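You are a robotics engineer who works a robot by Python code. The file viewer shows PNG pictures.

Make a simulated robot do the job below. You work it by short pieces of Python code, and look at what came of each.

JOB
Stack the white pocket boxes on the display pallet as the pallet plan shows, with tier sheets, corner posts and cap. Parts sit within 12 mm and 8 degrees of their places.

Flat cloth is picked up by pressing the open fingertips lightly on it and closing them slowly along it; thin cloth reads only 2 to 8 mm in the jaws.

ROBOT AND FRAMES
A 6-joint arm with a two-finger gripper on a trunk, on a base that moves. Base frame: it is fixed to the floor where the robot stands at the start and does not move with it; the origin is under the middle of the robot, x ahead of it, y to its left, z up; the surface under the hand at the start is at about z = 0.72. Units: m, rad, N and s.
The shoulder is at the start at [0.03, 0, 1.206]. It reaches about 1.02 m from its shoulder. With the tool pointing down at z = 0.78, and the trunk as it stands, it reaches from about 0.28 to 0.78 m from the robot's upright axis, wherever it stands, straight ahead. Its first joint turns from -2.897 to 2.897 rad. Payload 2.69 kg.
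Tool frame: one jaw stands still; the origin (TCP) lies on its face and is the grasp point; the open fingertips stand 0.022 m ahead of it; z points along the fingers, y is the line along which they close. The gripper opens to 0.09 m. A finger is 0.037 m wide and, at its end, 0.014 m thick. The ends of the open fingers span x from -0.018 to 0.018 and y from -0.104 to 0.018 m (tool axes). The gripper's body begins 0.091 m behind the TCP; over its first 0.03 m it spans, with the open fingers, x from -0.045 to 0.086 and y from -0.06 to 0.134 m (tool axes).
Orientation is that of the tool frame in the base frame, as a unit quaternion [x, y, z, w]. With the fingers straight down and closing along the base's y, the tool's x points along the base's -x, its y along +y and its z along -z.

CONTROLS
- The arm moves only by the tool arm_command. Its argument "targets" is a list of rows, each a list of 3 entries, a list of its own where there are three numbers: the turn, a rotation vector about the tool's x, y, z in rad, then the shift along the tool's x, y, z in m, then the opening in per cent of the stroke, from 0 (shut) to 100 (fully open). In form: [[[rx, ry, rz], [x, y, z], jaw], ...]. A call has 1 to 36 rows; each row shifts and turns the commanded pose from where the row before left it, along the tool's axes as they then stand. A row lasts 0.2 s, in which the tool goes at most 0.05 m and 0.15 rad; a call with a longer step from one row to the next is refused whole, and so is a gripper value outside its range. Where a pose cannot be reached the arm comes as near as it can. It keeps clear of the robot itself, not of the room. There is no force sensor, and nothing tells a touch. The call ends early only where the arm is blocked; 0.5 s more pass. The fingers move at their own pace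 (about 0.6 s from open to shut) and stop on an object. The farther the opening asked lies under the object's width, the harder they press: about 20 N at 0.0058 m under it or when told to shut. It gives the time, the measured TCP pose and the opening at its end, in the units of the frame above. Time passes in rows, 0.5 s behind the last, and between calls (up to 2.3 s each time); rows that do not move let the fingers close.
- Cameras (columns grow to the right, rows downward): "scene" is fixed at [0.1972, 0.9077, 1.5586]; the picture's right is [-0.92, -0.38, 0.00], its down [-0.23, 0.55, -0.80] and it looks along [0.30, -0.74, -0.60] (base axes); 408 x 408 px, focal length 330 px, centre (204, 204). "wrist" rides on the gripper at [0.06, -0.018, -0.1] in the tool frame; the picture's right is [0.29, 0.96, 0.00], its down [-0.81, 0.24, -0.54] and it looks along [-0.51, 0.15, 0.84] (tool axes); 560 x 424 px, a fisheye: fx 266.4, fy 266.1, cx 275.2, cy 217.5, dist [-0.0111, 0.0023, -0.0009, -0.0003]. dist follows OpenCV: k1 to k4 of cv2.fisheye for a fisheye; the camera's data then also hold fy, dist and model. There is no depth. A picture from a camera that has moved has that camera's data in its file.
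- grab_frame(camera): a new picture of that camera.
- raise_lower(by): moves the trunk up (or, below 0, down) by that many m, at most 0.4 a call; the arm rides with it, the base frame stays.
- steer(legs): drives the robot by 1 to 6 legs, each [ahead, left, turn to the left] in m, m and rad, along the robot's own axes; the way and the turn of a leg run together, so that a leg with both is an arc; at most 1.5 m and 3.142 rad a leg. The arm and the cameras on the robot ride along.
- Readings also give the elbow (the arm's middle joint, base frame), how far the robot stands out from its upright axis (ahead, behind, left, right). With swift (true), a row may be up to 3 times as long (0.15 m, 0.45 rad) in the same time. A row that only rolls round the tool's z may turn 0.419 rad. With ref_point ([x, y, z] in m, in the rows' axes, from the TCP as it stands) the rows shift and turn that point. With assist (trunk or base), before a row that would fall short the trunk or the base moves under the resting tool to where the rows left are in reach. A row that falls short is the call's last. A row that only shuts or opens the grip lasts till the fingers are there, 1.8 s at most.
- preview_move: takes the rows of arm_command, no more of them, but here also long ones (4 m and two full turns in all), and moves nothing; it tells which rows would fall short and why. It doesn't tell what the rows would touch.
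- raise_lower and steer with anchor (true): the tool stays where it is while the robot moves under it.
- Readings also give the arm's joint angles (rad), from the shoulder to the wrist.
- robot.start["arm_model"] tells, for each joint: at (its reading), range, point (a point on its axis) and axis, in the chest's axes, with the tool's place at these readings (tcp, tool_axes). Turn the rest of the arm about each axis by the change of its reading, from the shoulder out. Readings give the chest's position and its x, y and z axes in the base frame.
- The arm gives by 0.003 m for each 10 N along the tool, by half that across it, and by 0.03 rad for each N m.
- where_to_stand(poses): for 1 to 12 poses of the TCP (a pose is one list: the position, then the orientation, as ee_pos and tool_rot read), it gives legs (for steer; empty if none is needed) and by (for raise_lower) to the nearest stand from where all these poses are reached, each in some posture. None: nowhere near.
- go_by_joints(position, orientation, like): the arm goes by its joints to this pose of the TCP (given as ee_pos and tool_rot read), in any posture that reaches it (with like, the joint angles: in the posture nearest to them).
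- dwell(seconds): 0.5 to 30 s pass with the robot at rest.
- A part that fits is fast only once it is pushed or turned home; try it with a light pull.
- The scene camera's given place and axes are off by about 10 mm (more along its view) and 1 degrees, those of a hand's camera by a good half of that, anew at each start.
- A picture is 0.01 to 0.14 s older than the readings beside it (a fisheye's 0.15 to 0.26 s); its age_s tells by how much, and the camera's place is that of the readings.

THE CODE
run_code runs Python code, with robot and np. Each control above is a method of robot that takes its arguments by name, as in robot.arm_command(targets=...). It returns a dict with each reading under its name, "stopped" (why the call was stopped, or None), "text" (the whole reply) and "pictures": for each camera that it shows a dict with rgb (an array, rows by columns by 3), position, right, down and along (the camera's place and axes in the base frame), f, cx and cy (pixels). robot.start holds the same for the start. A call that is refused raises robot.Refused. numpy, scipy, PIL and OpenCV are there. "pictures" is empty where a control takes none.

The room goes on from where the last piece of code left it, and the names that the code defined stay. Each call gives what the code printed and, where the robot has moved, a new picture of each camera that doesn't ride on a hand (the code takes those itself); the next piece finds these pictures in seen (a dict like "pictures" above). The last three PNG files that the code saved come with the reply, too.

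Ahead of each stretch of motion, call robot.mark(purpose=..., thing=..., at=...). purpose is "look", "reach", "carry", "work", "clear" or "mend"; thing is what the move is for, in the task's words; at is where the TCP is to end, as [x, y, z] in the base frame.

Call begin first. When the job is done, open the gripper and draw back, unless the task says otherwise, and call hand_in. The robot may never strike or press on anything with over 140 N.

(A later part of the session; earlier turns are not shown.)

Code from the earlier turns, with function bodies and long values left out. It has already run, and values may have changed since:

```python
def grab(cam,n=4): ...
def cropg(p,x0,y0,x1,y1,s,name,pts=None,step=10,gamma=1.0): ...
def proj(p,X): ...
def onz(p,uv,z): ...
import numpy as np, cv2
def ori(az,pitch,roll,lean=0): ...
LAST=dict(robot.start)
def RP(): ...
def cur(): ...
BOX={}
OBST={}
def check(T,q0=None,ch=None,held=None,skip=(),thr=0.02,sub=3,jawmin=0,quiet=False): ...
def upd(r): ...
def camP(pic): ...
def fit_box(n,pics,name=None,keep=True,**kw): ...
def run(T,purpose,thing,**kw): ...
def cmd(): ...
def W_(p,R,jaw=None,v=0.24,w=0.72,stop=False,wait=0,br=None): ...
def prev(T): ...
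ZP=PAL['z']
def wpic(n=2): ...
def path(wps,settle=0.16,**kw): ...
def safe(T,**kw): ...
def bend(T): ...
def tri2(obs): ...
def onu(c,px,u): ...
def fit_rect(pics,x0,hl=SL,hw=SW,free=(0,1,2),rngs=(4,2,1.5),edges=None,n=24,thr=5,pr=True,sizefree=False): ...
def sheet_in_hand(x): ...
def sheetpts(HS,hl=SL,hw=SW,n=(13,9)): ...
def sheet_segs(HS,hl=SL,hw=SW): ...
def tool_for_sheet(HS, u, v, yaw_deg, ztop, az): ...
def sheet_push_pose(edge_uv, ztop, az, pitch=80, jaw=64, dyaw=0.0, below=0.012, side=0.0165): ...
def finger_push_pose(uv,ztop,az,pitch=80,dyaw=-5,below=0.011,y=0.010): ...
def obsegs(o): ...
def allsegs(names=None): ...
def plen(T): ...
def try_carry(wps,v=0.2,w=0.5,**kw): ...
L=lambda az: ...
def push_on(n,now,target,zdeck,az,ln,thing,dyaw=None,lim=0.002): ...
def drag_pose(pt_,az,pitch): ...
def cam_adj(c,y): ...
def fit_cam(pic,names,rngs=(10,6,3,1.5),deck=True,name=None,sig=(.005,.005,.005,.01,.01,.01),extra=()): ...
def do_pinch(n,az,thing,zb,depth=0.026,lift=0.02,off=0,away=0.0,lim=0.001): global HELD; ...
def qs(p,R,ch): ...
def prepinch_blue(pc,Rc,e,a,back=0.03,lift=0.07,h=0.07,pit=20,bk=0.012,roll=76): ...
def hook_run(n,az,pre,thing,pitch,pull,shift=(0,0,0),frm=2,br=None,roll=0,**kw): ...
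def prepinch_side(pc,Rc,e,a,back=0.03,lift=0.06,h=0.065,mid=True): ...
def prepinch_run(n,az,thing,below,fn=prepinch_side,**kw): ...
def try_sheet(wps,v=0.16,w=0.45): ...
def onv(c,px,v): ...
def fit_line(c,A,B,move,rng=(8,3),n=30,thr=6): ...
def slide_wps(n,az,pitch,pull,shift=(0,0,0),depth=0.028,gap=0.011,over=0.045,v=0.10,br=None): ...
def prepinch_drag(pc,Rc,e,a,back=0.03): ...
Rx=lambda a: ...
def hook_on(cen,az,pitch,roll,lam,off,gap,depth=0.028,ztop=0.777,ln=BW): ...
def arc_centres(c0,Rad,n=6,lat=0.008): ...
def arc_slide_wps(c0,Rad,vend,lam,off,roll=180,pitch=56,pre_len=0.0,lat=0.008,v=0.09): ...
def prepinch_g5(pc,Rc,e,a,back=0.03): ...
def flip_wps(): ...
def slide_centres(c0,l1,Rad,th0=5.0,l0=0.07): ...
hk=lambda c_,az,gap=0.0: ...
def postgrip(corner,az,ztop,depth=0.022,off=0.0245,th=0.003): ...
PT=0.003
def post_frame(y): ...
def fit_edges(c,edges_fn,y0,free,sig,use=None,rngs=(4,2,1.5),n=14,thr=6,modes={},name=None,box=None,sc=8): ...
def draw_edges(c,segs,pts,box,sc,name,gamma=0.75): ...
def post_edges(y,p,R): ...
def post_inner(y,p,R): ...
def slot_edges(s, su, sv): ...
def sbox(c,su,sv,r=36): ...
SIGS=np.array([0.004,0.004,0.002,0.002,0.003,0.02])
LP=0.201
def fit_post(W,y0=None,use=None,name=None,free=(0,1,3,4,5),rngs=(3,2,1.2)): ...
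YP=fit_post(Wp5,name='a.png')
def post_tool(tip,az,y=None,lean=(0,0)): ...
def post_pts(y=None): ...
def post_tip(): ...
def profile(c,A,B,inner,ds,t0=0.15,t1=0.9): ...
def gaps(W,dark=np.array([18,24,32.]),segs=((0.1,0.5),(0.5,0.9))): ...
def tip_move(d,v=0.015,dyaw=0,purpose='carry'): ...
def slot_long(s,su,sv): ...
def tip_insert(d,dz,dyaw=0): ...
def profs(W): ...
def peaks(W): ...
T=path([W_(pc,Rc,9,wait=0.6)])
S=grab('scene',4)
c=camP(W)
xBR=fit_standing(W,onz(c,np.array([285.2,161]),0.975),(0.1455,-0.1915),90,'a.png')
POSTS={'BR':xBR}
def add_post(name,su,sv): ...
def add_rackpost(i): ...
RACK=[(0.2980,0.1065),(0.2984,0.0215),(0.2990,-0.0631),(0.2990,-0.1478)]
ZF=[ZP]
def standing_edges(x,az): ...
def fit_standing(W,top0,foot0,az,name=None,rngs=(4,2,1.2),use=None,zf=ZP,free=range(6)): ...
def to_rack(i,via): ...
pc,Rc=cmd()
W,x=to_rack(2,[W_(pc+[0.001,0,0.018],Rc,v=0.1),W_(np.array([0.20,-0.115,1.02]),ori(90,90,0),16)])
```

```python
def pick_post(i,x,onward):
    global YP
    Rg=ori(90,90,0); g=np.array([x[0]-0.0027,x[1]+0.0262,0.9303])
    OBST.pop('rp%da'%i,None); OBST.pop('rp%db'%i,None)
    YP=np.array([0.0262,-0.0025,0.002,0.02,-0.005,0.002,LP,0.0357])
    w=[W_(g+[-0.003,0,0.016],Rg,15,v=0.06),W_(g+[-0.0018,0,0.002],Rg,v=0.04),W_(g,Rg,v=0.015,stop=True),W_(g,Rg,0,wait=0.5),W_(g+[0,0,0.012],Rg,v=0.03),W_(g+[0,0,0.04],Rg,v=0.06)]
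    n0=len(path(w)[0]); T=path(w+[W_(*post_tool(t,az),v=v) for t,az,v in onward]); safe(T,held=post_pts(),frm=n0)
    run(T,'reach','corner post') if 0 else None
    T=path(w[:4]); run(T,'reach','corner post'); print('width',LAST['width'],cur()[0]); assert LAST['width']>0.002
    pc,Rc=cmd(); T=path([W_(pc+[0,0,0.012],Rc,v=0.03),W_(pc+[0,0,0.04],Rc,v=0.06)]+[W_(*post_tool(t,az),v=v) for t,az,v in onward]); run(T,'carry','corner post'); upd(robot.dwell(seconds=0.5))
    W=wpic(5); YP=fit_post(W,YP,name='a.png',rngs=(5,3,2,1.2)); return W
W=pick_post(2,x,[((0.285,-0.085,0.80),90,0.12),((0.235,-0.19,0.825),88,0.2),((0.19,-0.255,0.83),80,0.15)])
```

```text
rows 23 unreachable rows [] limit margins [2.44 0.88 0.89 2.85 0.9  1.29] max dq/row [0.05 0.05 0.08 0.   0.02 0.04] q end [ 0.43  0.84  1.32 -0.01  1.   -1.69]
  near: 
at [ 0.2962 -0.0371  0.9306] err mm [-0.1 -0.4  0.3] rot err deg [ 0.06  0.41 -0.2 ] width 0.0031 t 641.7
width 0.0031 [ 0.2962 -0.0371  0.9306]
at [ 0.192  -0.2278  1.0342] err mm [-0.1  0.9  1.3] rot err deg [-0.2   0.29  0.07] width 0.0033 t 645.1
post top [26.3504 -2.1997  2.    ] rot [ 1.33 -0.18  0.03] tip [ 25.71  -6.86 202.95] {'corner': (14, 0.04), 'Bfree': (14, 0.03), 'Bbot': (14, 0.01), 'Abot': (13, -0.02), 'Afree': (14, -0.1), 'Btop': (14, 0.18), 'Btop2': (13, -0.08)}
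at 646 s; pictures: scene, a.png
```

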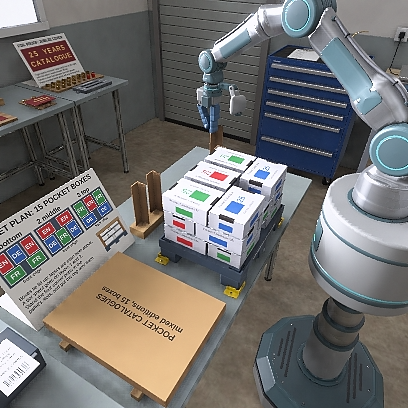

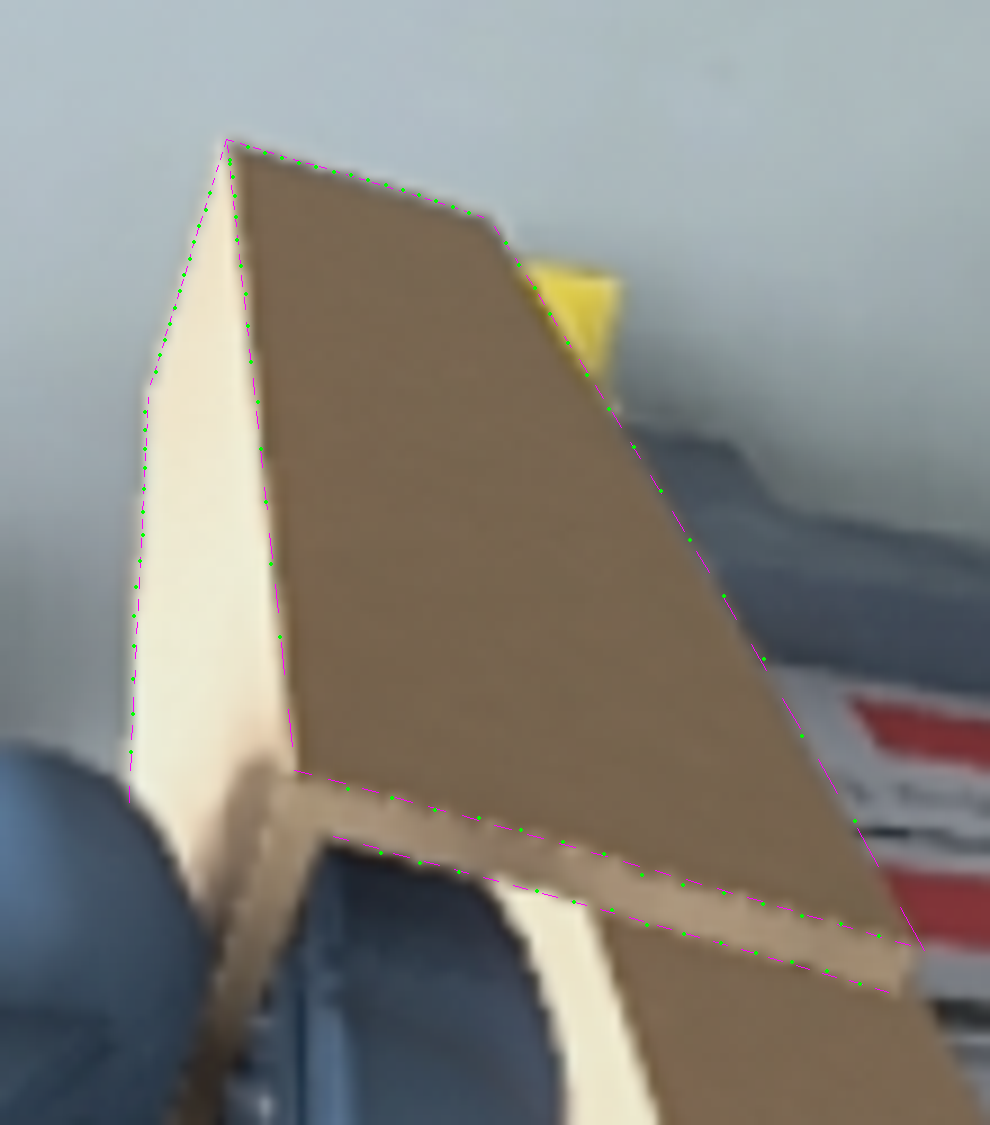

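```python
def carry_post(pts):
    T=path([W_(*post_tool(t,az),v=v,w=0.6) for t,az,v in pts]); safe(T,held=post_pts()); print(prev(T)); run(T,'carry','corner post'); upd(robot.dwell(seconds=0.5)); return wpic(6)
def see_slot(W,su,sv,d0=(0.002,0.001),use=('ou','ov','iu','iv'),name='a.png',rngs=(3,2,1.2)):
    c=camP(W); p,R=cur(); E=post_edges(YP,p,R)
    poly=proj(c,np.array([E['Bbot'][0],E['Bbot'][1],E['Btop'][1],E['Btop'][0],E['Afree'][0],E['Afree'][1]]))
    from matplotlib.path import Path as MP
    return poly
W=carry_post([((0.05,-0.268,0.83),50,0.22),((-0.08,-0.264,0.826),14,0.2),((-0.138,-0.255,0.82),0,0.12),((-0.144,-0.246,0.818),0,0.04)])
c=camP(W); SE=slot_edges([0.0025,0.0,0.0054,0.0046,0.0376,0],-1,-1); draw_edges(c,list(SE.values()),[],(260,85,380,175),9,'a.png'); print(post_tip())
```

```text
rows 17 unreachable rows [] limit margins [2.14 1.23 0.25 2.82 1.01 1.32] max dq/row [0.03 0.05 0.1  0.   0.05 0.09] q end [ 0.72  0.35  2.31  0.04  0.49 -0.62]
  near: held-pallet 18mm@16
every row is in reach
at [-0.1174 -0.2438  1.0195] err mm [ 0.3  0.  -1.5] rot err deg [-0.21  0.35 -0.12] width 0.0033 t 649.3
[-0.1444 -0.246   0.8188]
at 650 s; pictures: scene, a.png
```

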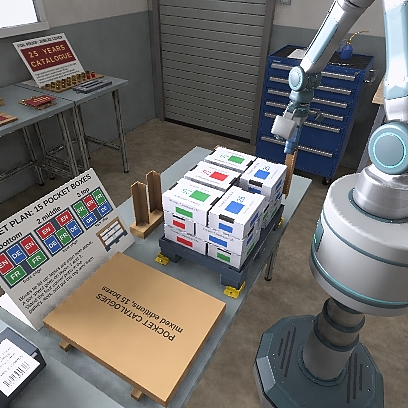

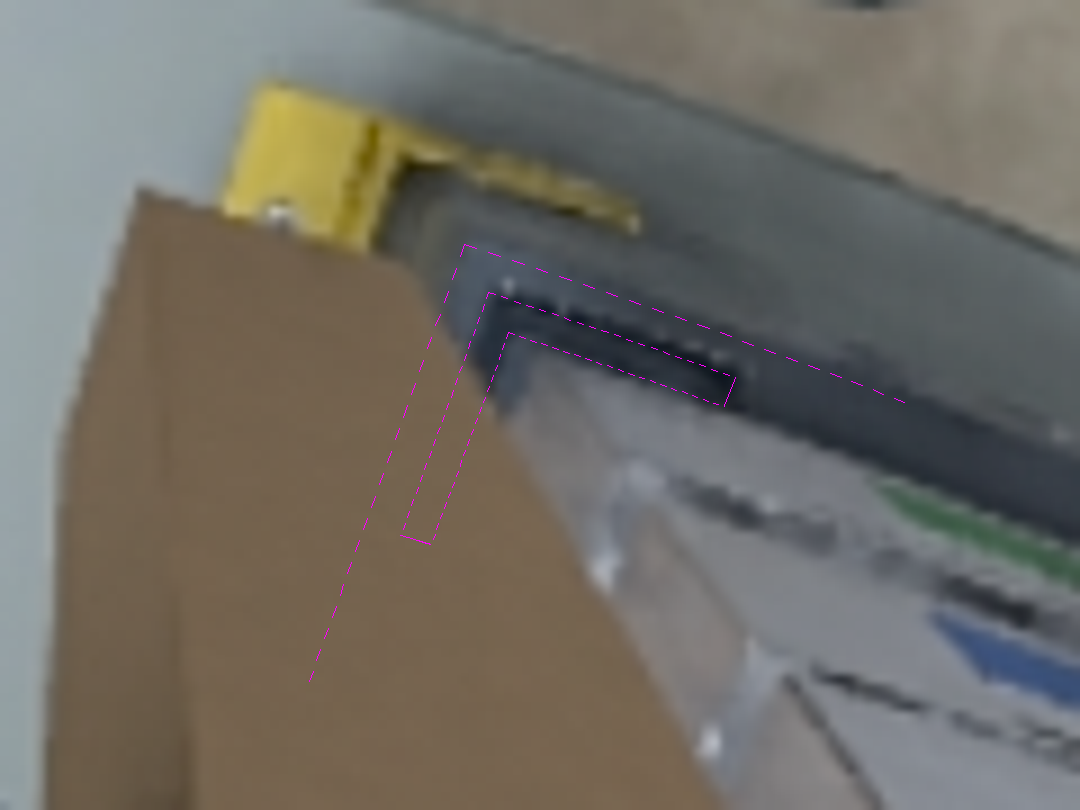

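```python
def slot_part(s,su,sv,hid,keep=0.28):
    E=slot_edges(s,su,sv)
    for k in ('o'+hid,'i'+hid): A,B=E[k]; E[k]=(A,A+(B-A)*(keep if k[0]=='o' else keep*0.75))
    return E
s,rep=fit_edges(c,lambda s:slot_part(s,-1,-1,'u'),[0.0015,0.0006,0.0054,0.0046,0.0376,0.005],(0,1,5),SIGS[[0,1,5]],use=('ou','ov','iu','ev'),rngs=(1.5,1.2),n=12,thr=3,name='a.png',box=(300,100,355,145),sc=18); print(s[:2]*1000,np.degrees(s[5]).round(2),rep)
cropg(W,300,100,355,145,18,'b.png',gamma=0.5,step=5)
for n in ('g3','g4','b3','b1'):
    if BOX[n][1]<0: print(n,BOX[n][:2]); fit_box(n,[W],None,keep=False,free=(0,1,2,3),rngs=(3,2,1.5))
```

```text
[0.9618 0.6216] -0.17 {'ou': (11, 0.08), 'ov': (12, 0.01), 'iu': (12, 0.02), 'ev': (12, -0.15)}
g3 [np.float64(-0.08152519265393521), np.float64(-0.10571008590214002)]
g3 u -0.0808 v -0.1055 yaw 89.73 z 0.8004 tilt 0.00 0.00 | n 42 inl 38 med 0.12 sd [0.0007 0.0015 0.0035 0.0041]
b3 [-0.057, -0.1284]
b3 u -0.0585 v -0.1322 yaw -1.18 z 0.8760 tilt 0.00 0.00 | n 38 inl 30 med 0.24 sd [0.0005 0.0011 0.0032 0.0023]
b1 [-0.08, -0.105]
b1 u -0.0804 v -0.1048 yaw 89.87 z 0.9256 tilt 0.00 0.00 | n 69 inl 57 med 0.26 sd [0.0002 0.0003 0.0016 0.0003]
at 650 s; pictures: a.png, b.png
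```

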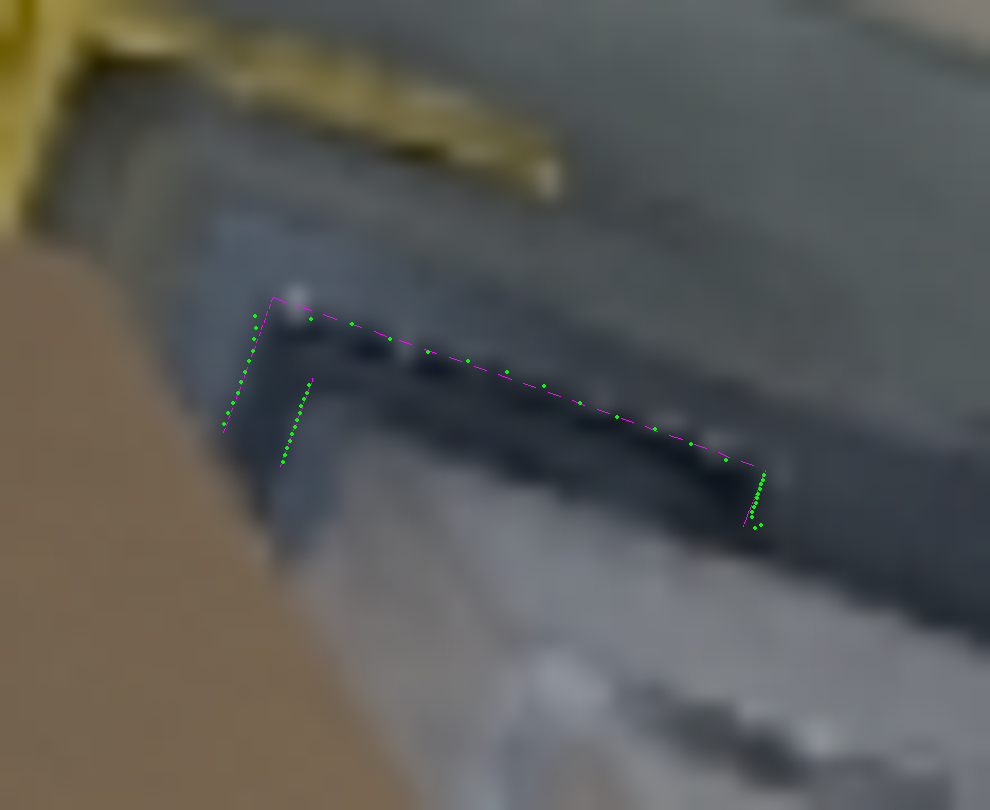

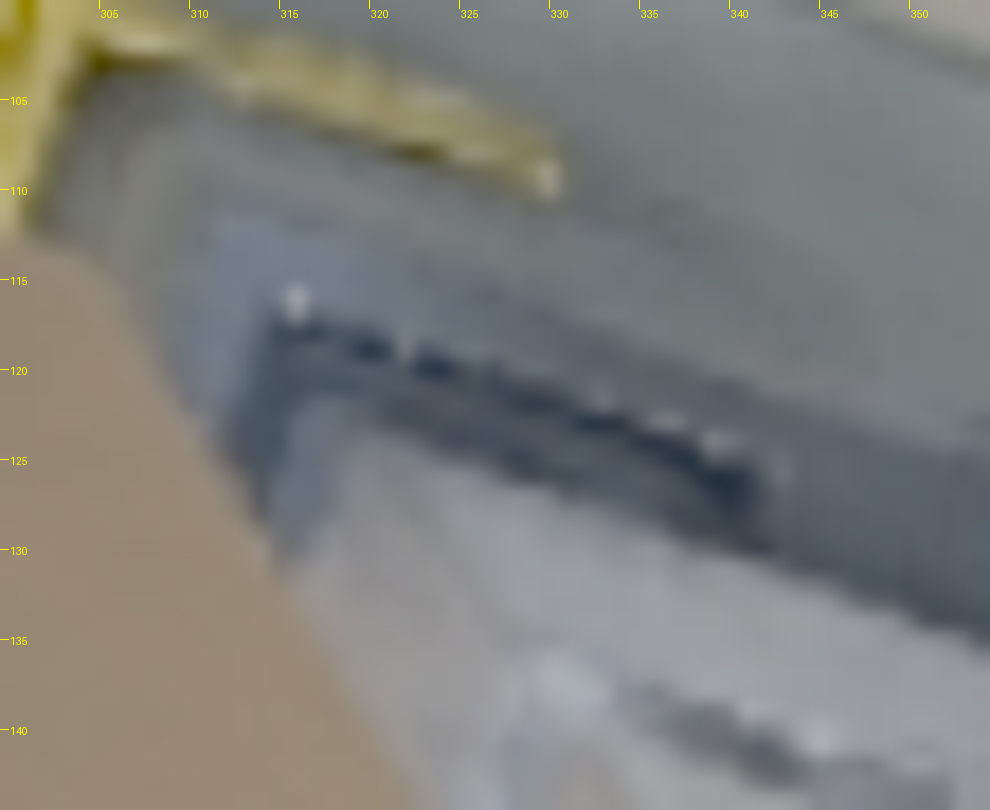

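```python
def over_slot(tgt,az,su,sv,via):
    T=path([W_(*post_tool(t,az),v=v) for t,v in via]+[W_(*post_tool([tgt[0]+su*0.0015,tgt[1]+sv*0.0025,ZP+0.006],az),v=0.04),W_(*post_tool([tgt[0],tgt[1],ZP+0.0035],az),v=0.012)])
    check(T,held=post_pts()); run(T,'carry','corner post'); upd(robot.dwell(seconds=0.5)); W=wpic(6); print('tip',post_tip(),'tcp',cur()[0]); gaps(W); peaks(W); cropg(W,255,88,320,148,16,'b.png',gamma=0.6,step=5); return W
W=over_slot((-0.1427,-0.1932),0.1,-1,-1,[((-0.148,-0.215,ZP+0.010),0.08)])
for ds,Pf,ppm in profs(W): print(np.c_[ds,Pf].round(0)[::2].T)
```

```text
rows 9 unreachable rows [] limit margins [2.15 1.7  0.19 2.82 1.51 2.39] max dq/row [0.03 0.01 0.02 0.   0.02 0.03] q end [ 0.59  0.35  2.38  0.05  0.43 -0.5 ]
  near: held-shA 3mm@8, held-g3 3mm@8, held-shB 4mm@8, held-pallet 4mm@8, held-b1 5mm@8, held-b3 5mm@8, fix-b1 11mm@8
at [-0.1165 -0.19    1.0092] err mm [-0.2  1.  -0.8] rot err deg [ 0.04  0.02 -0.11] width 0.0033 t 651.7
tip [-0.1434 -0.1923  0.8062] tcp [-0.117  -0.1905  1.0092]
Abot h 2.6 par 0.16 gap 1.80 (fixed 1.74, shift -0.21) | gap 1.65 (fixed 1.61, shift -0.19)
Bbot h 2.6 par 0.39 gap 0.59 (fixed 0.19, shift -0.35) | gap 1.49 (fixed 0.49, shift -0.62)
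pallet edge from post face, mm [np.float64(-7.39), np.float64(-9.15)]
[[-9. -8. -8. -8. -7. -6. -6. -6. -5. -4. -4. -4. -3. -2. -2. -2. -1. -0.  0.  0.  1.  2.  2.]
 [90. 82. 74. 69. 66. 65. 64. 61. 58. 56. 55. 56. 56. 56. 53. 46. 39. 39. 50. 67. 83. 91. 94.]
 [92. 84. 77. 73. 71. 71. 70. 68. 65. 64. 64. 65. 65. 64. 60. 50. 40. 37. 44. 58. 70. 77. 78.]
 [78. 74. 71. 70. 71. 73. 74. 74. 74. 74. 75. 76. 76. 75. 69. 57. 43. 36. 39. 48. 57. 61. 61.]]
[[-9. -8. -8. -8. -7. -6. -6. -6. -5. -4. -4. -4. -3. -2. -2. -2. -1. -0.  0.  0.  1.  2.  2.]
 [51. 52. 53. 53. 52. 51. 49. 46. 42. 40. 38. 38. 38. 39. 40. 40. 41. 47. 57. 70. 80. 84. 85.]
 [54. 56. 57. 57. 56. 55. 54. 51. 47. 45. 44. 43. 43. 43. 44. 42. 40. 43. 50. 59. 66. 69. 69.]
 [56. 58. 59. 59. 59. 59. 58. 56. 53. 52. 51. 50. 50. 50. 50. 46. 41. 40. 43. 49. 53. 53. 52.]]
at 652 s; pictures: scene, b.png
```

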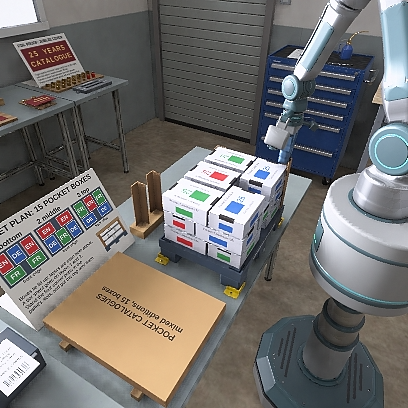

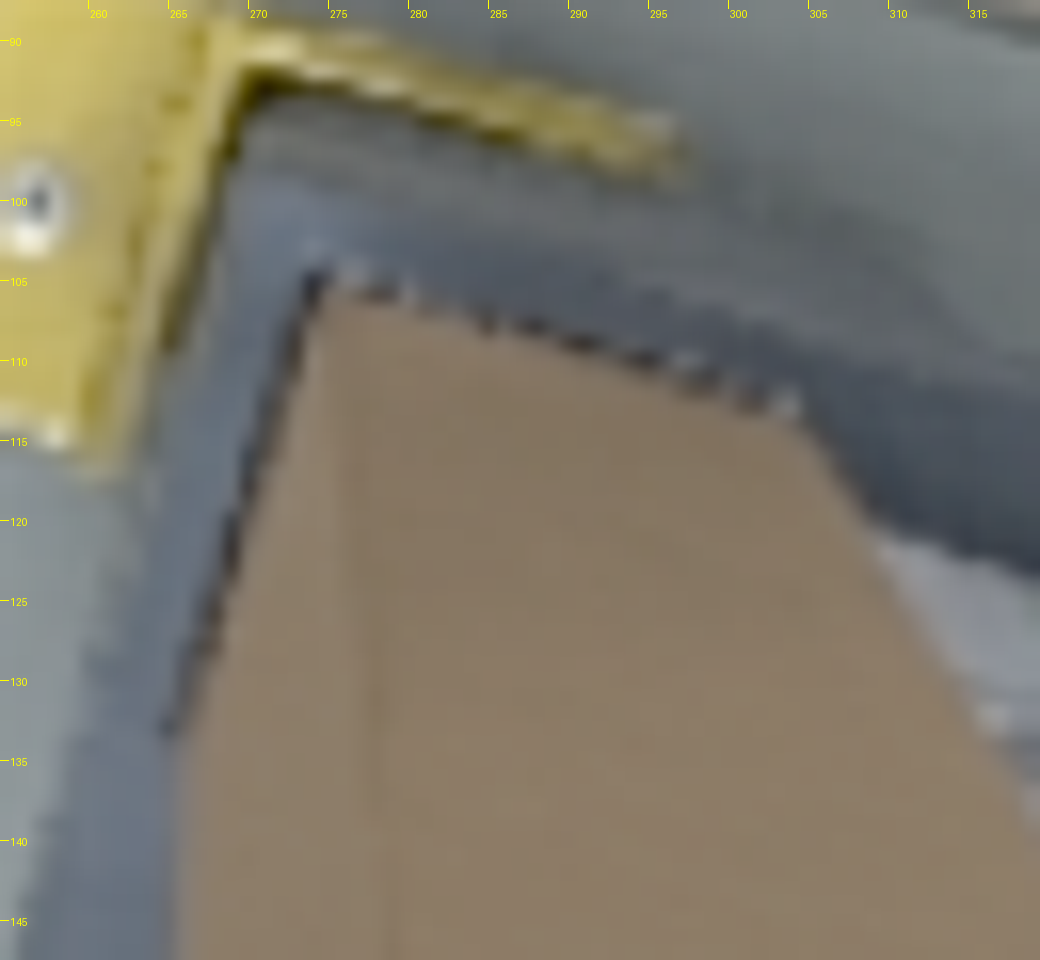

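```python
W=tip_insert([0.0001,-0.0009,-0.0003],0.0059); gaps(W); cropg(W,255,88,320,148,16,'b.png',gamma=0.6,step=5)
```

```text
at [-0.1151 -0.1916  1.0023] err mm [ 1.8 -0.2 -0.7] rot err deg [ 0.05 -0.1  -0.11] width 0.0033 t 653.7
tip moved [ 1.76 -1.23 -6.86] tip [-0.1417 -0.1935  0.7993] tcp [-0.1152 -0.1915  1.0023]
Abot h -3.6 par -0.22 gap 0.55 (fixed 0.61, shift 0.16) | gap 0.51 (fixed 0.54, shift 0.13)
Bbot h -3.6 par -0.53 gap 2.47 (fixed 2.12, shift -0.40) | gap 2.77 (fixed 1.19, shift -0.71)
at 654 s; pictures: scene, b.png
```

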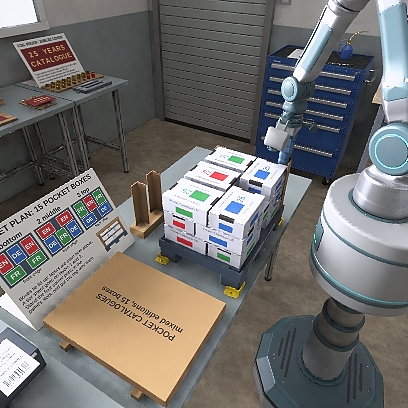

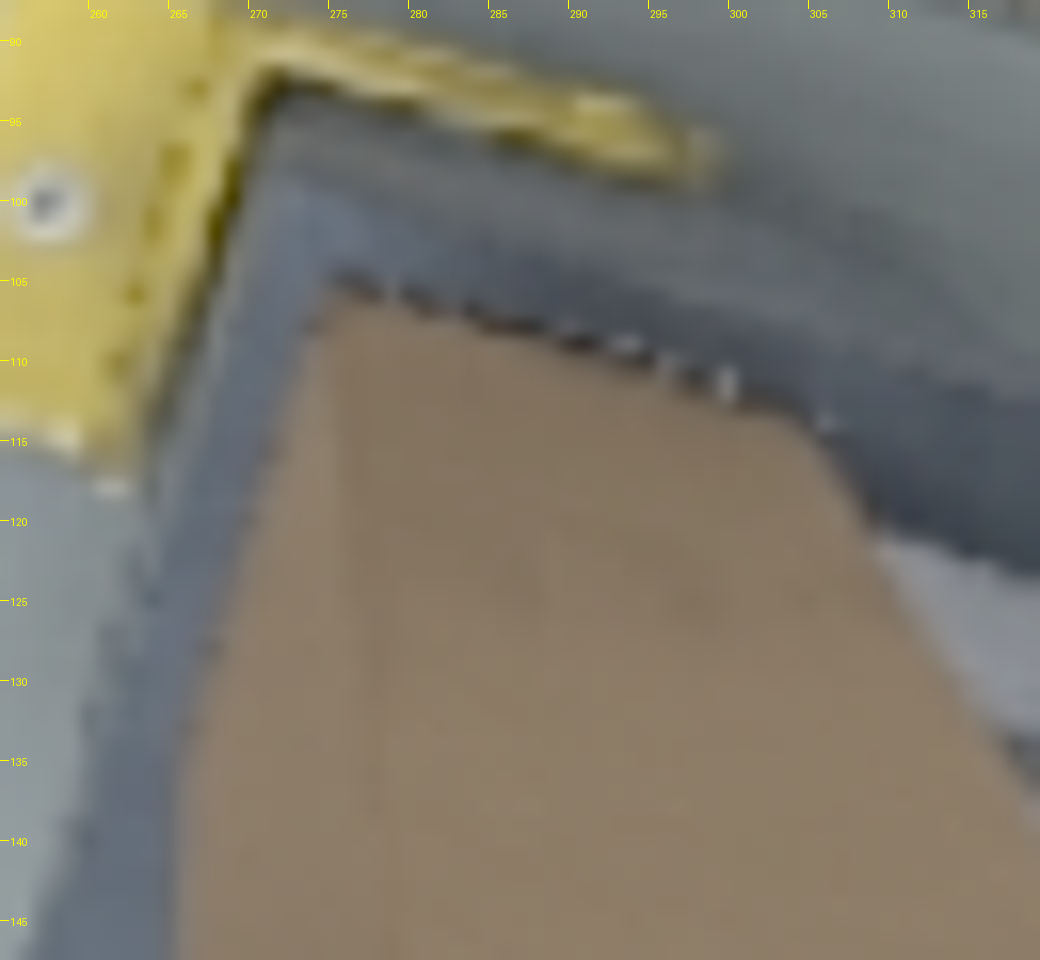

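```python
def drop_post(name,su,sv,az):
    tp=post_tip(); pc,Rc=cmd(); T=path([W_(pc,Rc,9,wait=0.6)]); run(T,'clear','corner post'); upd(robot.dwell(seconds=0.5)); W=wpic(5)
    try:
        x=fit_standing(W,[tp[0]-su*0.001,tp[1]-sv*0.001,0.976],tp[:2],az,'a.png',rngs=(6,4,2,1.2),use=('Bfree','Afree','Btop','Btop2','Bbot','Abot')); POSTS[name]=x
    except Exception as ex: print(ex)
    add_post(name,su,sv); cropg(W,220,90,370,260,6,'b.png',gamma=0.7); return W
W=drop_post('FR',-1,-1,0)
```

```text
at [-0.1161 -0.1912  1.0031] err mm [-0.6  1.2  0.2] rot err deg [ 0.15  0.02 -0.11] width 0.0087 t 655.8
top [-0.1414 -0.1921  0.9761] foot [-0.1424 -0.1933] yaw 0.87 {'Bfree': (13, -0.02), 'Afree': (14, -0.04), 'Btop': (14, 0.33), 'Btop2': (14, -0.27), 'Bbot': (13, -0.21), 'Abot': (14, -0.08)}
at 656 s; pictures: scene, a.png, b.png
```

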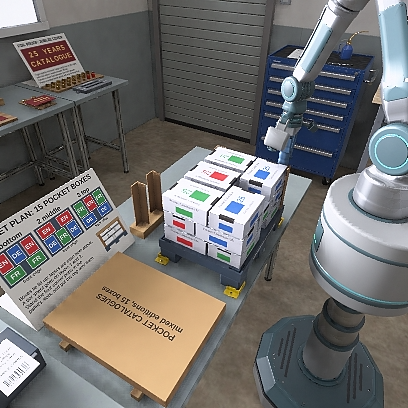

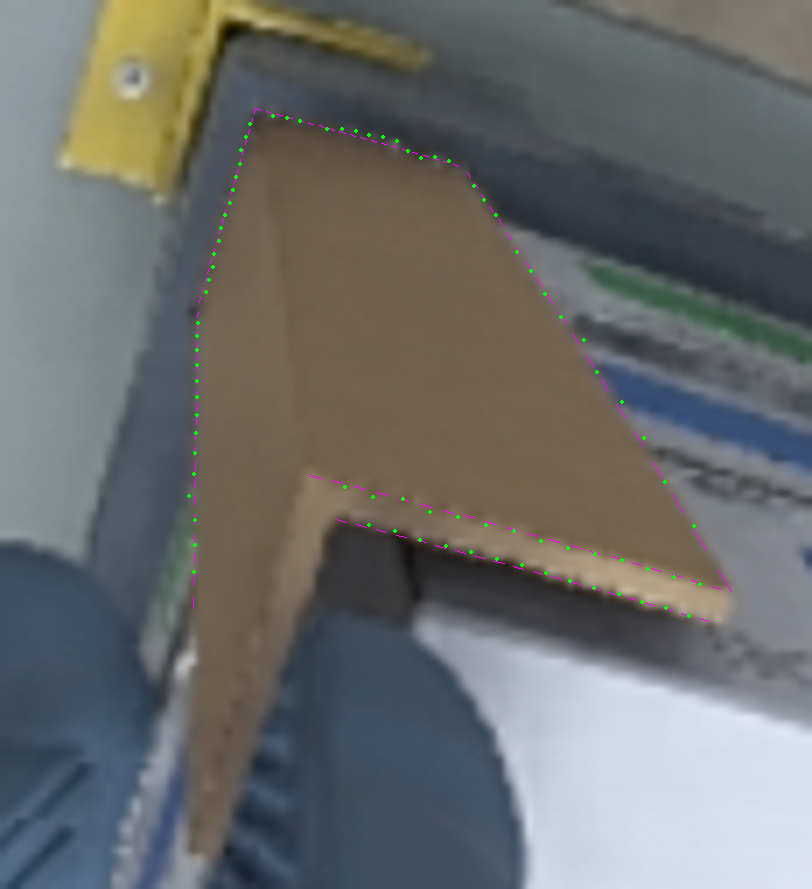

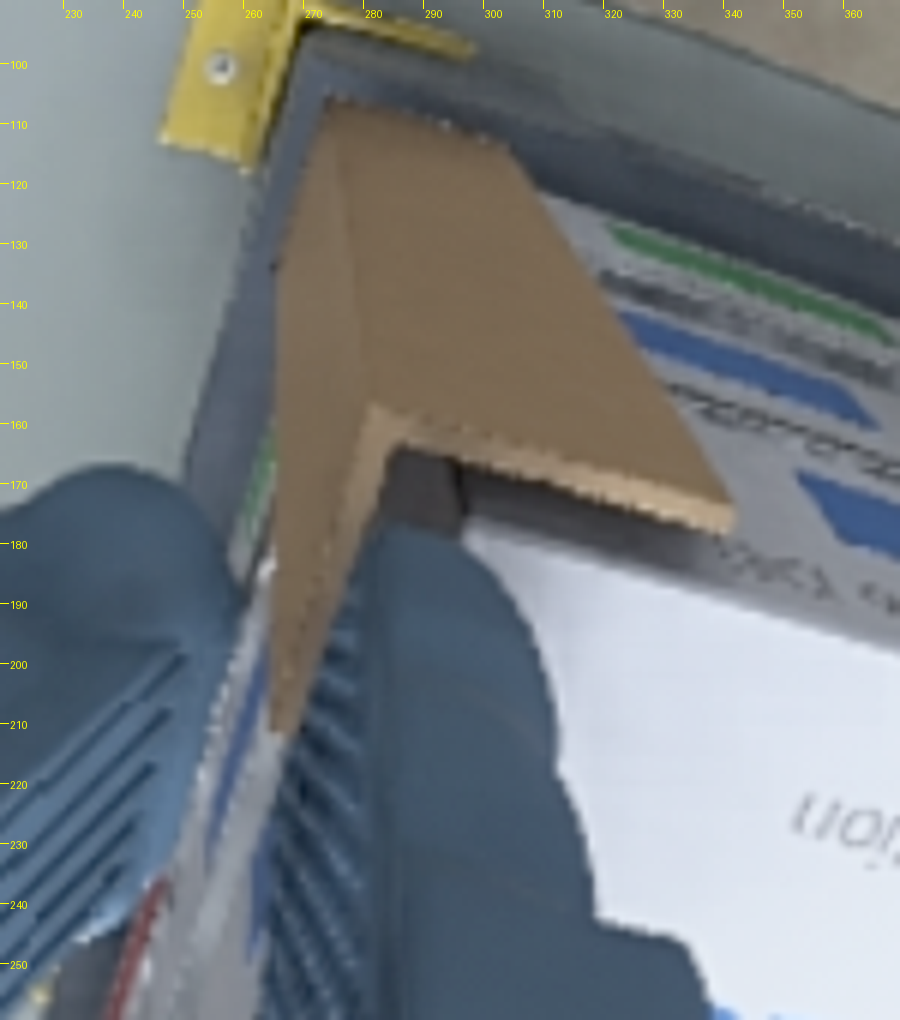

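```python
pc,Rc=cmd()
W,x=to_rack(0,[W_(pc+[0.001,0.001,0.02],Rc,v=0.1),W_(np.array([-0.03,-0.12,1.035]),ori(20,90,0),16),W_(np.array([0.19,0.06,1.03]),ori(78,90,0),16)])
```

```text
rows 19 unreachable rows [] limit margins [2.27 0.85 0.19 2.81 0.86 1.66] max dq/row [0.1  0.11 0.18 0.02 0.07 0.1 ] q end [-0.1   1.21  0.78  0.    1.15 -1.34]
  near: fix-rp0a 9mm@18, fix-rp0b 12mm@18, body-sign3 16mm@18, mov-rp0a 17mm@18, mov-rp0b 19mm@18
at [0.2923 0.1326 0.957 ] err mm [ 1.3 -0.4 -1.3] rot err deg [-0.09  0.08  0.05] width 0.0156 t 661.0
top [0.2994 0.1081 0.9283] foot [0.2998 0.1075] yaw -0.31 {'corner': (14, 0.16), 'Bfree': (14, -0.33), 'Afree': (14, 0.01), 'Btop': (14, 0.15), 'Btop2': (14, -0.17), 'Bbot': (14, -0.13)}
at 662 s; pictures: scene, a.png
```

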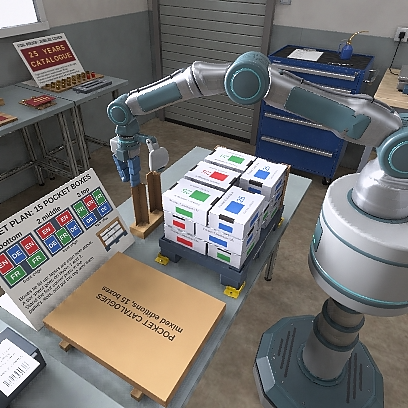

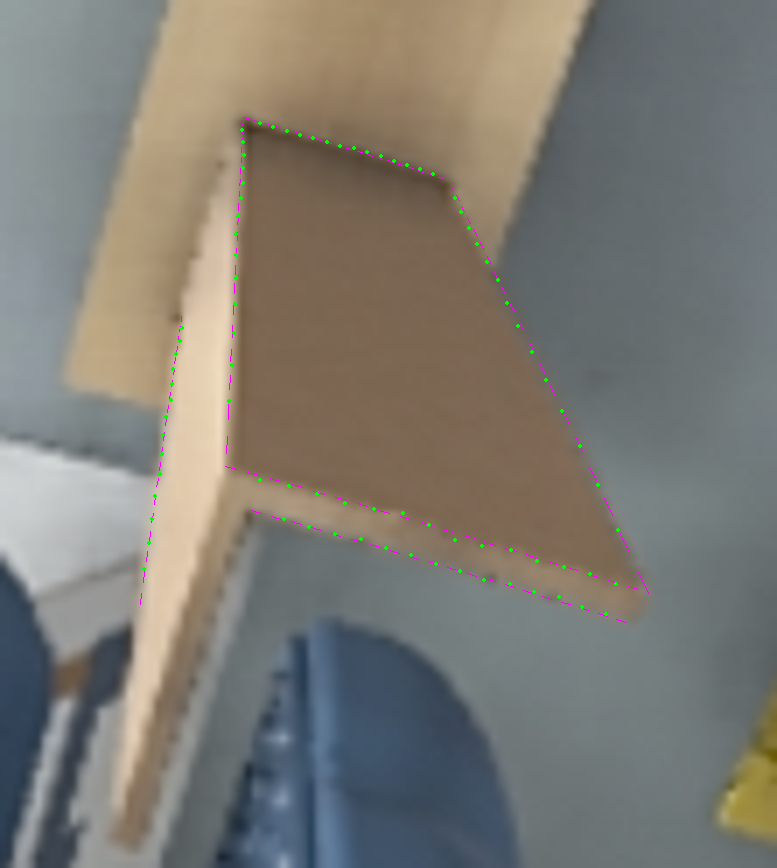

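```python
W=pick_post(0,x,[((0.280,0.118,0.80),92,0.12),((0.225,0.175,0.822),125,0.18),((0.175,0.238,0.824),168,0.16),((0.150,0.247,0.819),180,0.1),((0.145,0.246,0.818),180,0.04)])
c=camP(W); SE=slot_edges([0.001,0.001,0.0054,0.0046,0.0376,0],1,1); draw_edges(c,list(SE.values()),[],(260,85,380,175),9,'b.png'); print(post_tip())
```

```text
rows 29 unreachable rows [] limit margins [2.52 0.8  0.72 2.84 0.83 0.35] max dq/row [0.03 0.05 0.09 0.   0.03 0.12] q end [-0.34  0.77  1.5  -0.02  0.88 -2.66]
  near: held-pallet 18mm@28, held-sign0 19mm@17
at [0.2957 0.1348 0.9297] err mm [-1.   0.4 -0.6] rot err deg [-0.01  0.16 -0.04] width 0.0027 t 664.4
width 0.0027 [0.2957 0.1348 0.9297]
at [0.1198 0.2434 1.0219] err mm [ 1.  -0.1  1. ] rot err deg [-0.11  0.21 -0.21] width 0.0032 t 668.9
post top [25.6073 -2.3851  2.    ] rot [ 1.21 -0.22 -0.48] tip [ 24.8   -6.62 202.95] {'corner': (14, -0.09), 'Bfree': (14, 0.3), 'Bbot': (14, 0.04), 'Abot': (13, -0.06), 'Afree': (14, -0.19), 'Btop': (14, 0.22), 'Btop2': (14, -0.72)}
[0.1443 0.245  0.8187]
at 669 s; pictures: scene, a.png, b.png
```

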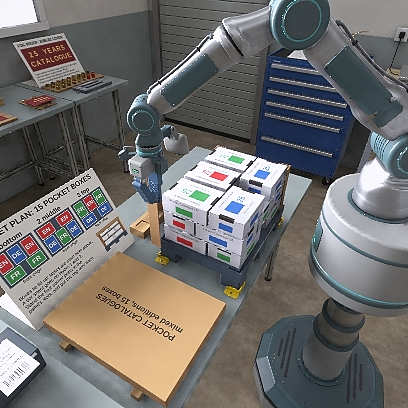

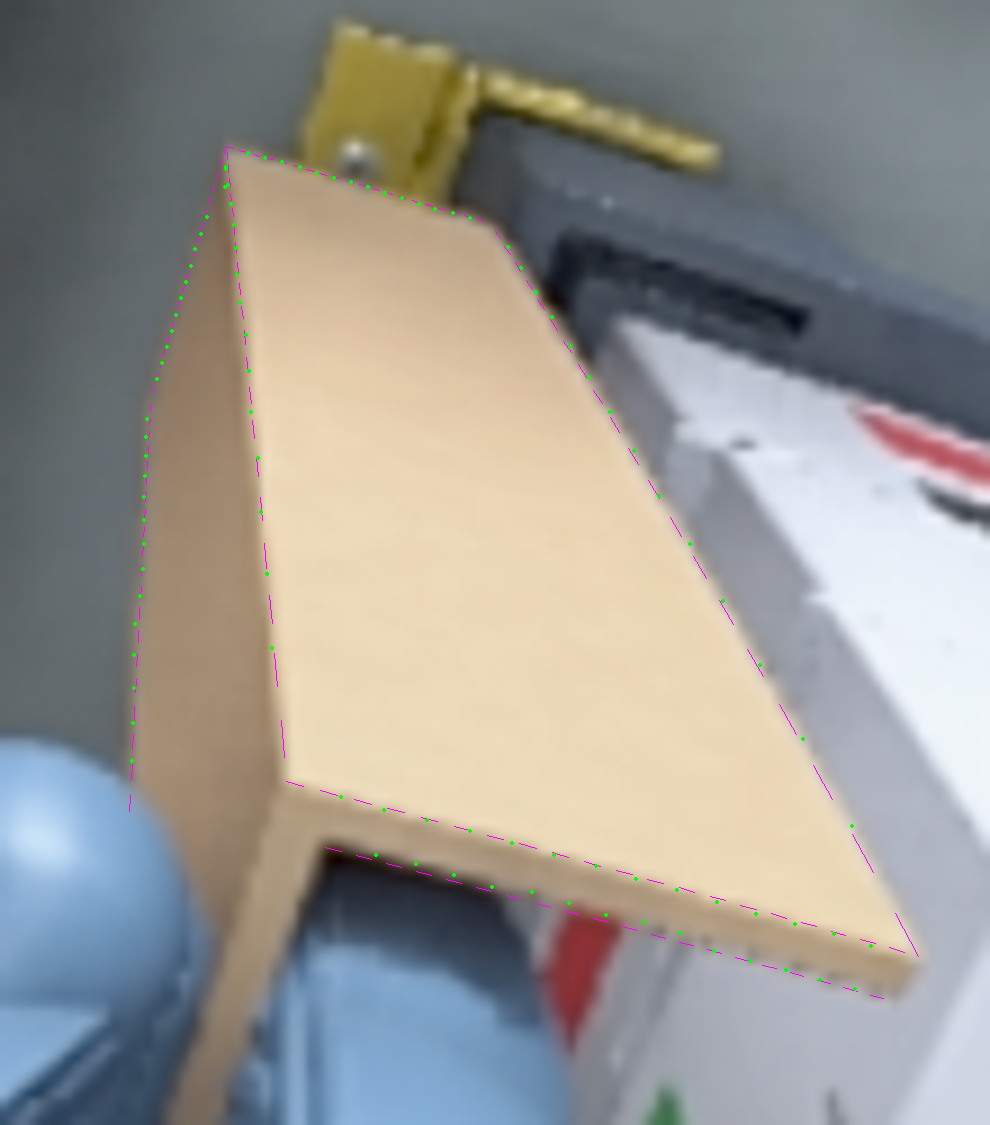

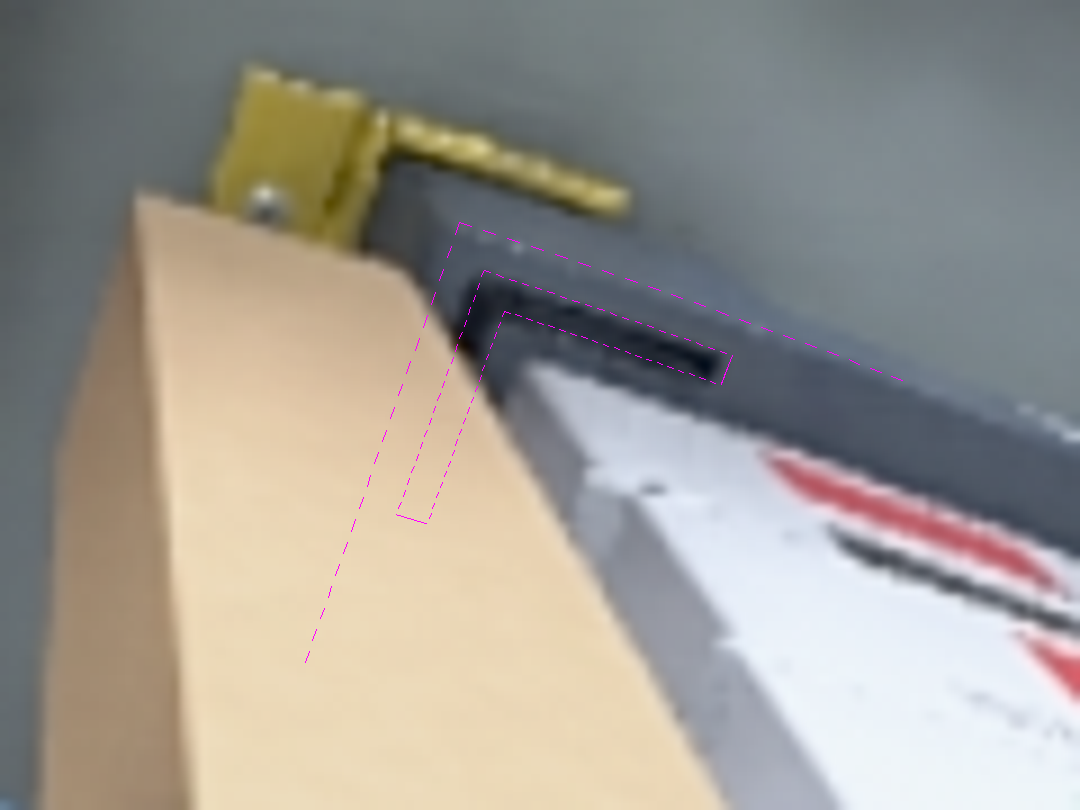

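```python
YP[5]=0.0; YP=fit_post(W,YP,free=(0,1,3,4),use=('corner','Bfree','Bbot','Abot','Afree','Btop'),rngs=(2,1.2))
s,rep=fit_edges(c,lambda s:slot_part(s,1,1,'u',keep=0.2),[0.0005,0.002,0.0054,0.0046,0.0376,0.003],(0,1,5),SIGS[[0,1,5]],use=('ou','ov','iu','iv','ev'),rngs=(1.5,1.2),n=12,thr=3,name='a.png',box=(300,100,355,145),sc=18); print(s[:2]*1000,np.degrees(s[5]).round(2),rep)
tgt=np.array([0.15+s[0]-0.0062,0.2+s[1]-0.0062]); print(tgt)
W=over_slot(tgt,180.2,1,1,[((0.149,0.216,ZP+0.010),0.08)])
```

```text
post top [25.6516 -2.4062  2.    ] rot [ 1.14 -0.2   0.  ] tip [ 24.95  -6.42 202.96] {'corner': (14, -0.22), 'Bfree': (14, 0.41), 'Bbot': (14, 0.04), 'Abot': (12, -0.05), 'Afree': (14, -0.03), 'Btop': (14, 0.05)}
[0.12   2.4098] 0.38 {'ou': (12, 0.07), 'ov': (12, -0.05), 'iu': (12, -0.18), 'iv': (12, 0.15), 'ev': (12, 0.07)}
[0.1439 0.1962]
rows 9 unreachable rows [] limit margins [2.53 1.29 0.97 2.84 1.13 0.27] max dq/row [0.02 0.01 0.02 0.   0.01 0.02] q end [-0.26  0.74  1.59 -0.02  0.81 -2.73]
  near: held-pallet 4mm@8, held-r4 5mm@8, held-g1 6mm@8, held-r3 6mm@8, held-shB 6mm@8, held-shA 7mm@8, fix-g1 9mm@8
at [0.1179 0.1932 1.0105] err mm [-0.4 -0.6  0.5] rot err deg [-0.11  0.12 -0.29] width 0.0032 t 671.3
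tip [0.1422 0.1957 0.8066] tcp [0.117  0.1941 1.0096]
Abot h 3.0 par 0.18 gap 2.91 (fixed 2.05, shift -0.44) | gap 3.14 (fixed 2.19, shift -0.39)
Bbot h 3.0 par 0.45 gap 1.59 (fixed 1.37, shift -0.11) | gap 1.53 (fixed 1.20, shift -0.16)
pallet edge from post face, mm [np.float64(-4.39), np.float64(-9.5)]
at 672 s; pictures: scene, a.png, b.png
```

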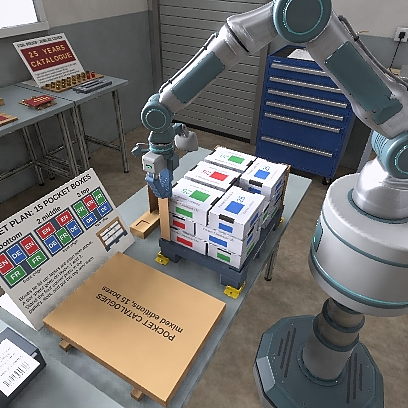

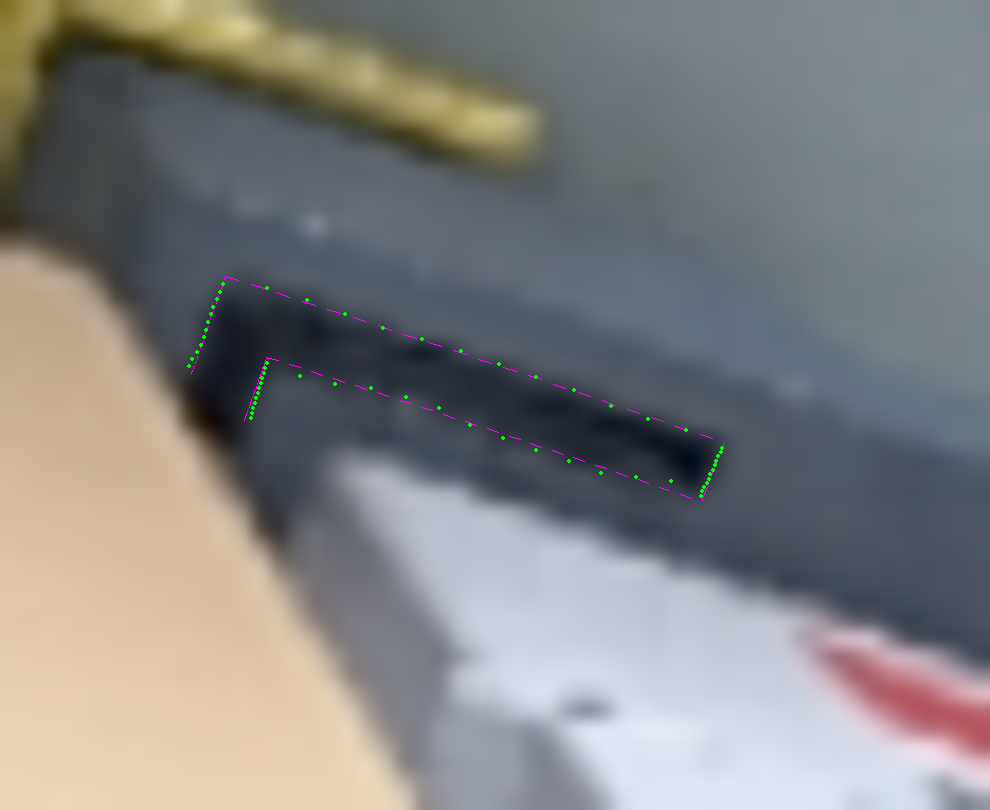

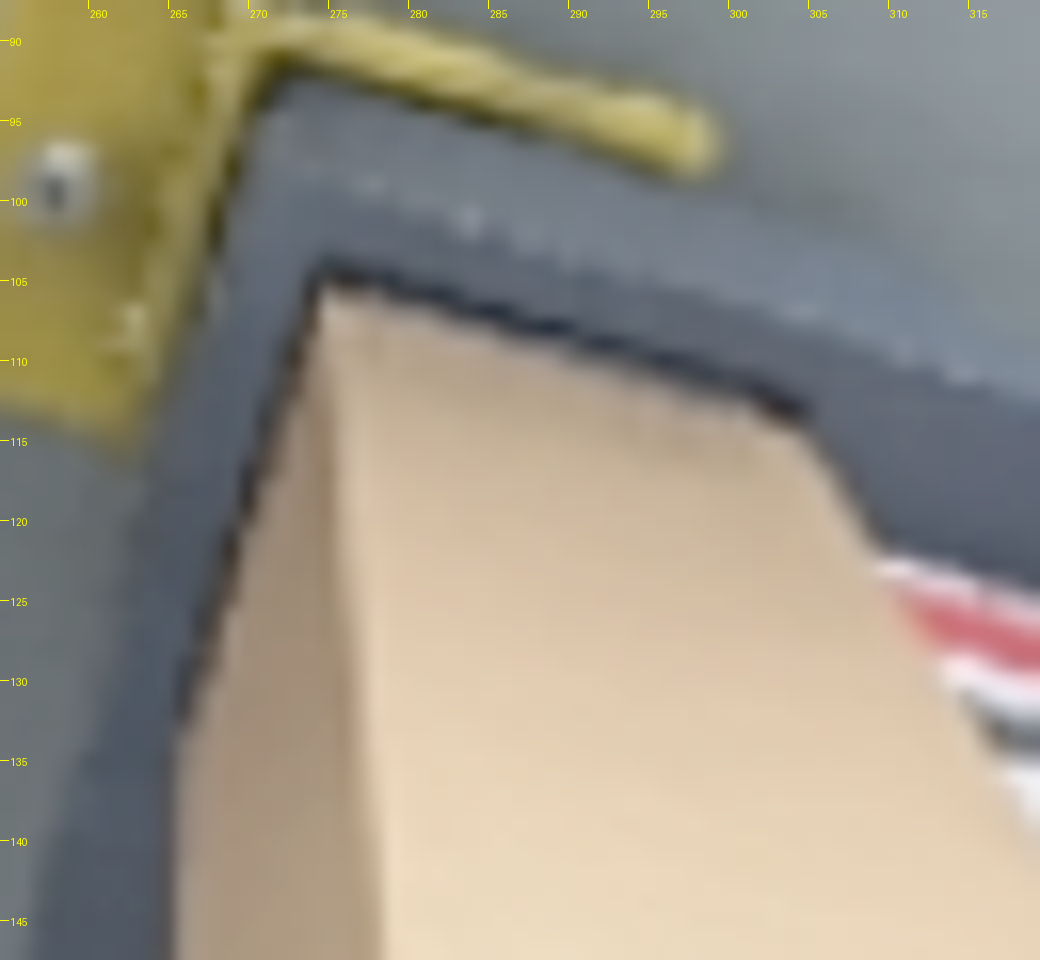

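```python
def edgepos(W):
    c=camP(W); h=post_tip()[2]-ZP; out=[]
    for (ds,Pf,ppm),k in zip(profs(W),(0.06,0.15)):
        B=Pf[:,1]*0.5+Pf[:,2]*0.5; m=(ds>=-4.25)&(ds<=0); gr=np.gradient(B,ds); j=np.where(m)[0][np.argmin(gr[m])]
        a=np.polyfit(ds[j-2:j+3],gr[j-2:j+3],2); e=-a[1]/2/a[0]
        print('slot edge %.2f px -> gap %.2f mm'%(e,-e/ppm-k*h*1000),np.round(B[16::2]).astype(int)); out.append(-e/ppm-k*h*1000)
    return out
edgepos(W)
```

```text
slot edge -1.76 px -> gap 1.89 mm [49 49 50 50 49 48 43 35 31 35 48 64 75 80 80]
slot edge -2.54 px -> gap 2.62 mm [ 62  62  61  59  54  44  35  34  45  63  82  97 105 107 107]
at 672 s; pictures: none, as the robot has not moved
```

```python
W=tip_move([0.0016,0.0008,-0.0012],v=0.008); gaps(W); edgepos(W); cropg(W,255,88,320,148,16,'b.png',gamma=0.6,step=5)
```

```text
at [0.1182 0.1953 1.0076] err mm [-0.5  0.5 -0.8] rot err deg [-0.11  0.12 -0.29] width 0.0032 t 672.8
tip moved [ 1.29  1.61 -2.  ] tip [0.1435 0.1973 0.8046]
Abot h 1.6 par 0.09 gap 1.71 (fixed 1.23, shift -0.25) | gap 2.37 (fixed 1.57, shift -0.28)
Bbot h 1.6 par 0.23 gap 2.13 (fixed 1.08, shift -0.33) | gap 2.46 (fixed 1.34, shift -0.37)
slot edge -1.61 px -> gap 1.81 mm [49 49 48 48 48 48 46 42 39 41 51 64 75 79 80]
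slot edge -7.36 px -> gap 8.67 mm [ 78  67  60  57  56  55  52  47  44  53  77 106 124 129 129]
at 673 s; pictures: scene, b.png
```

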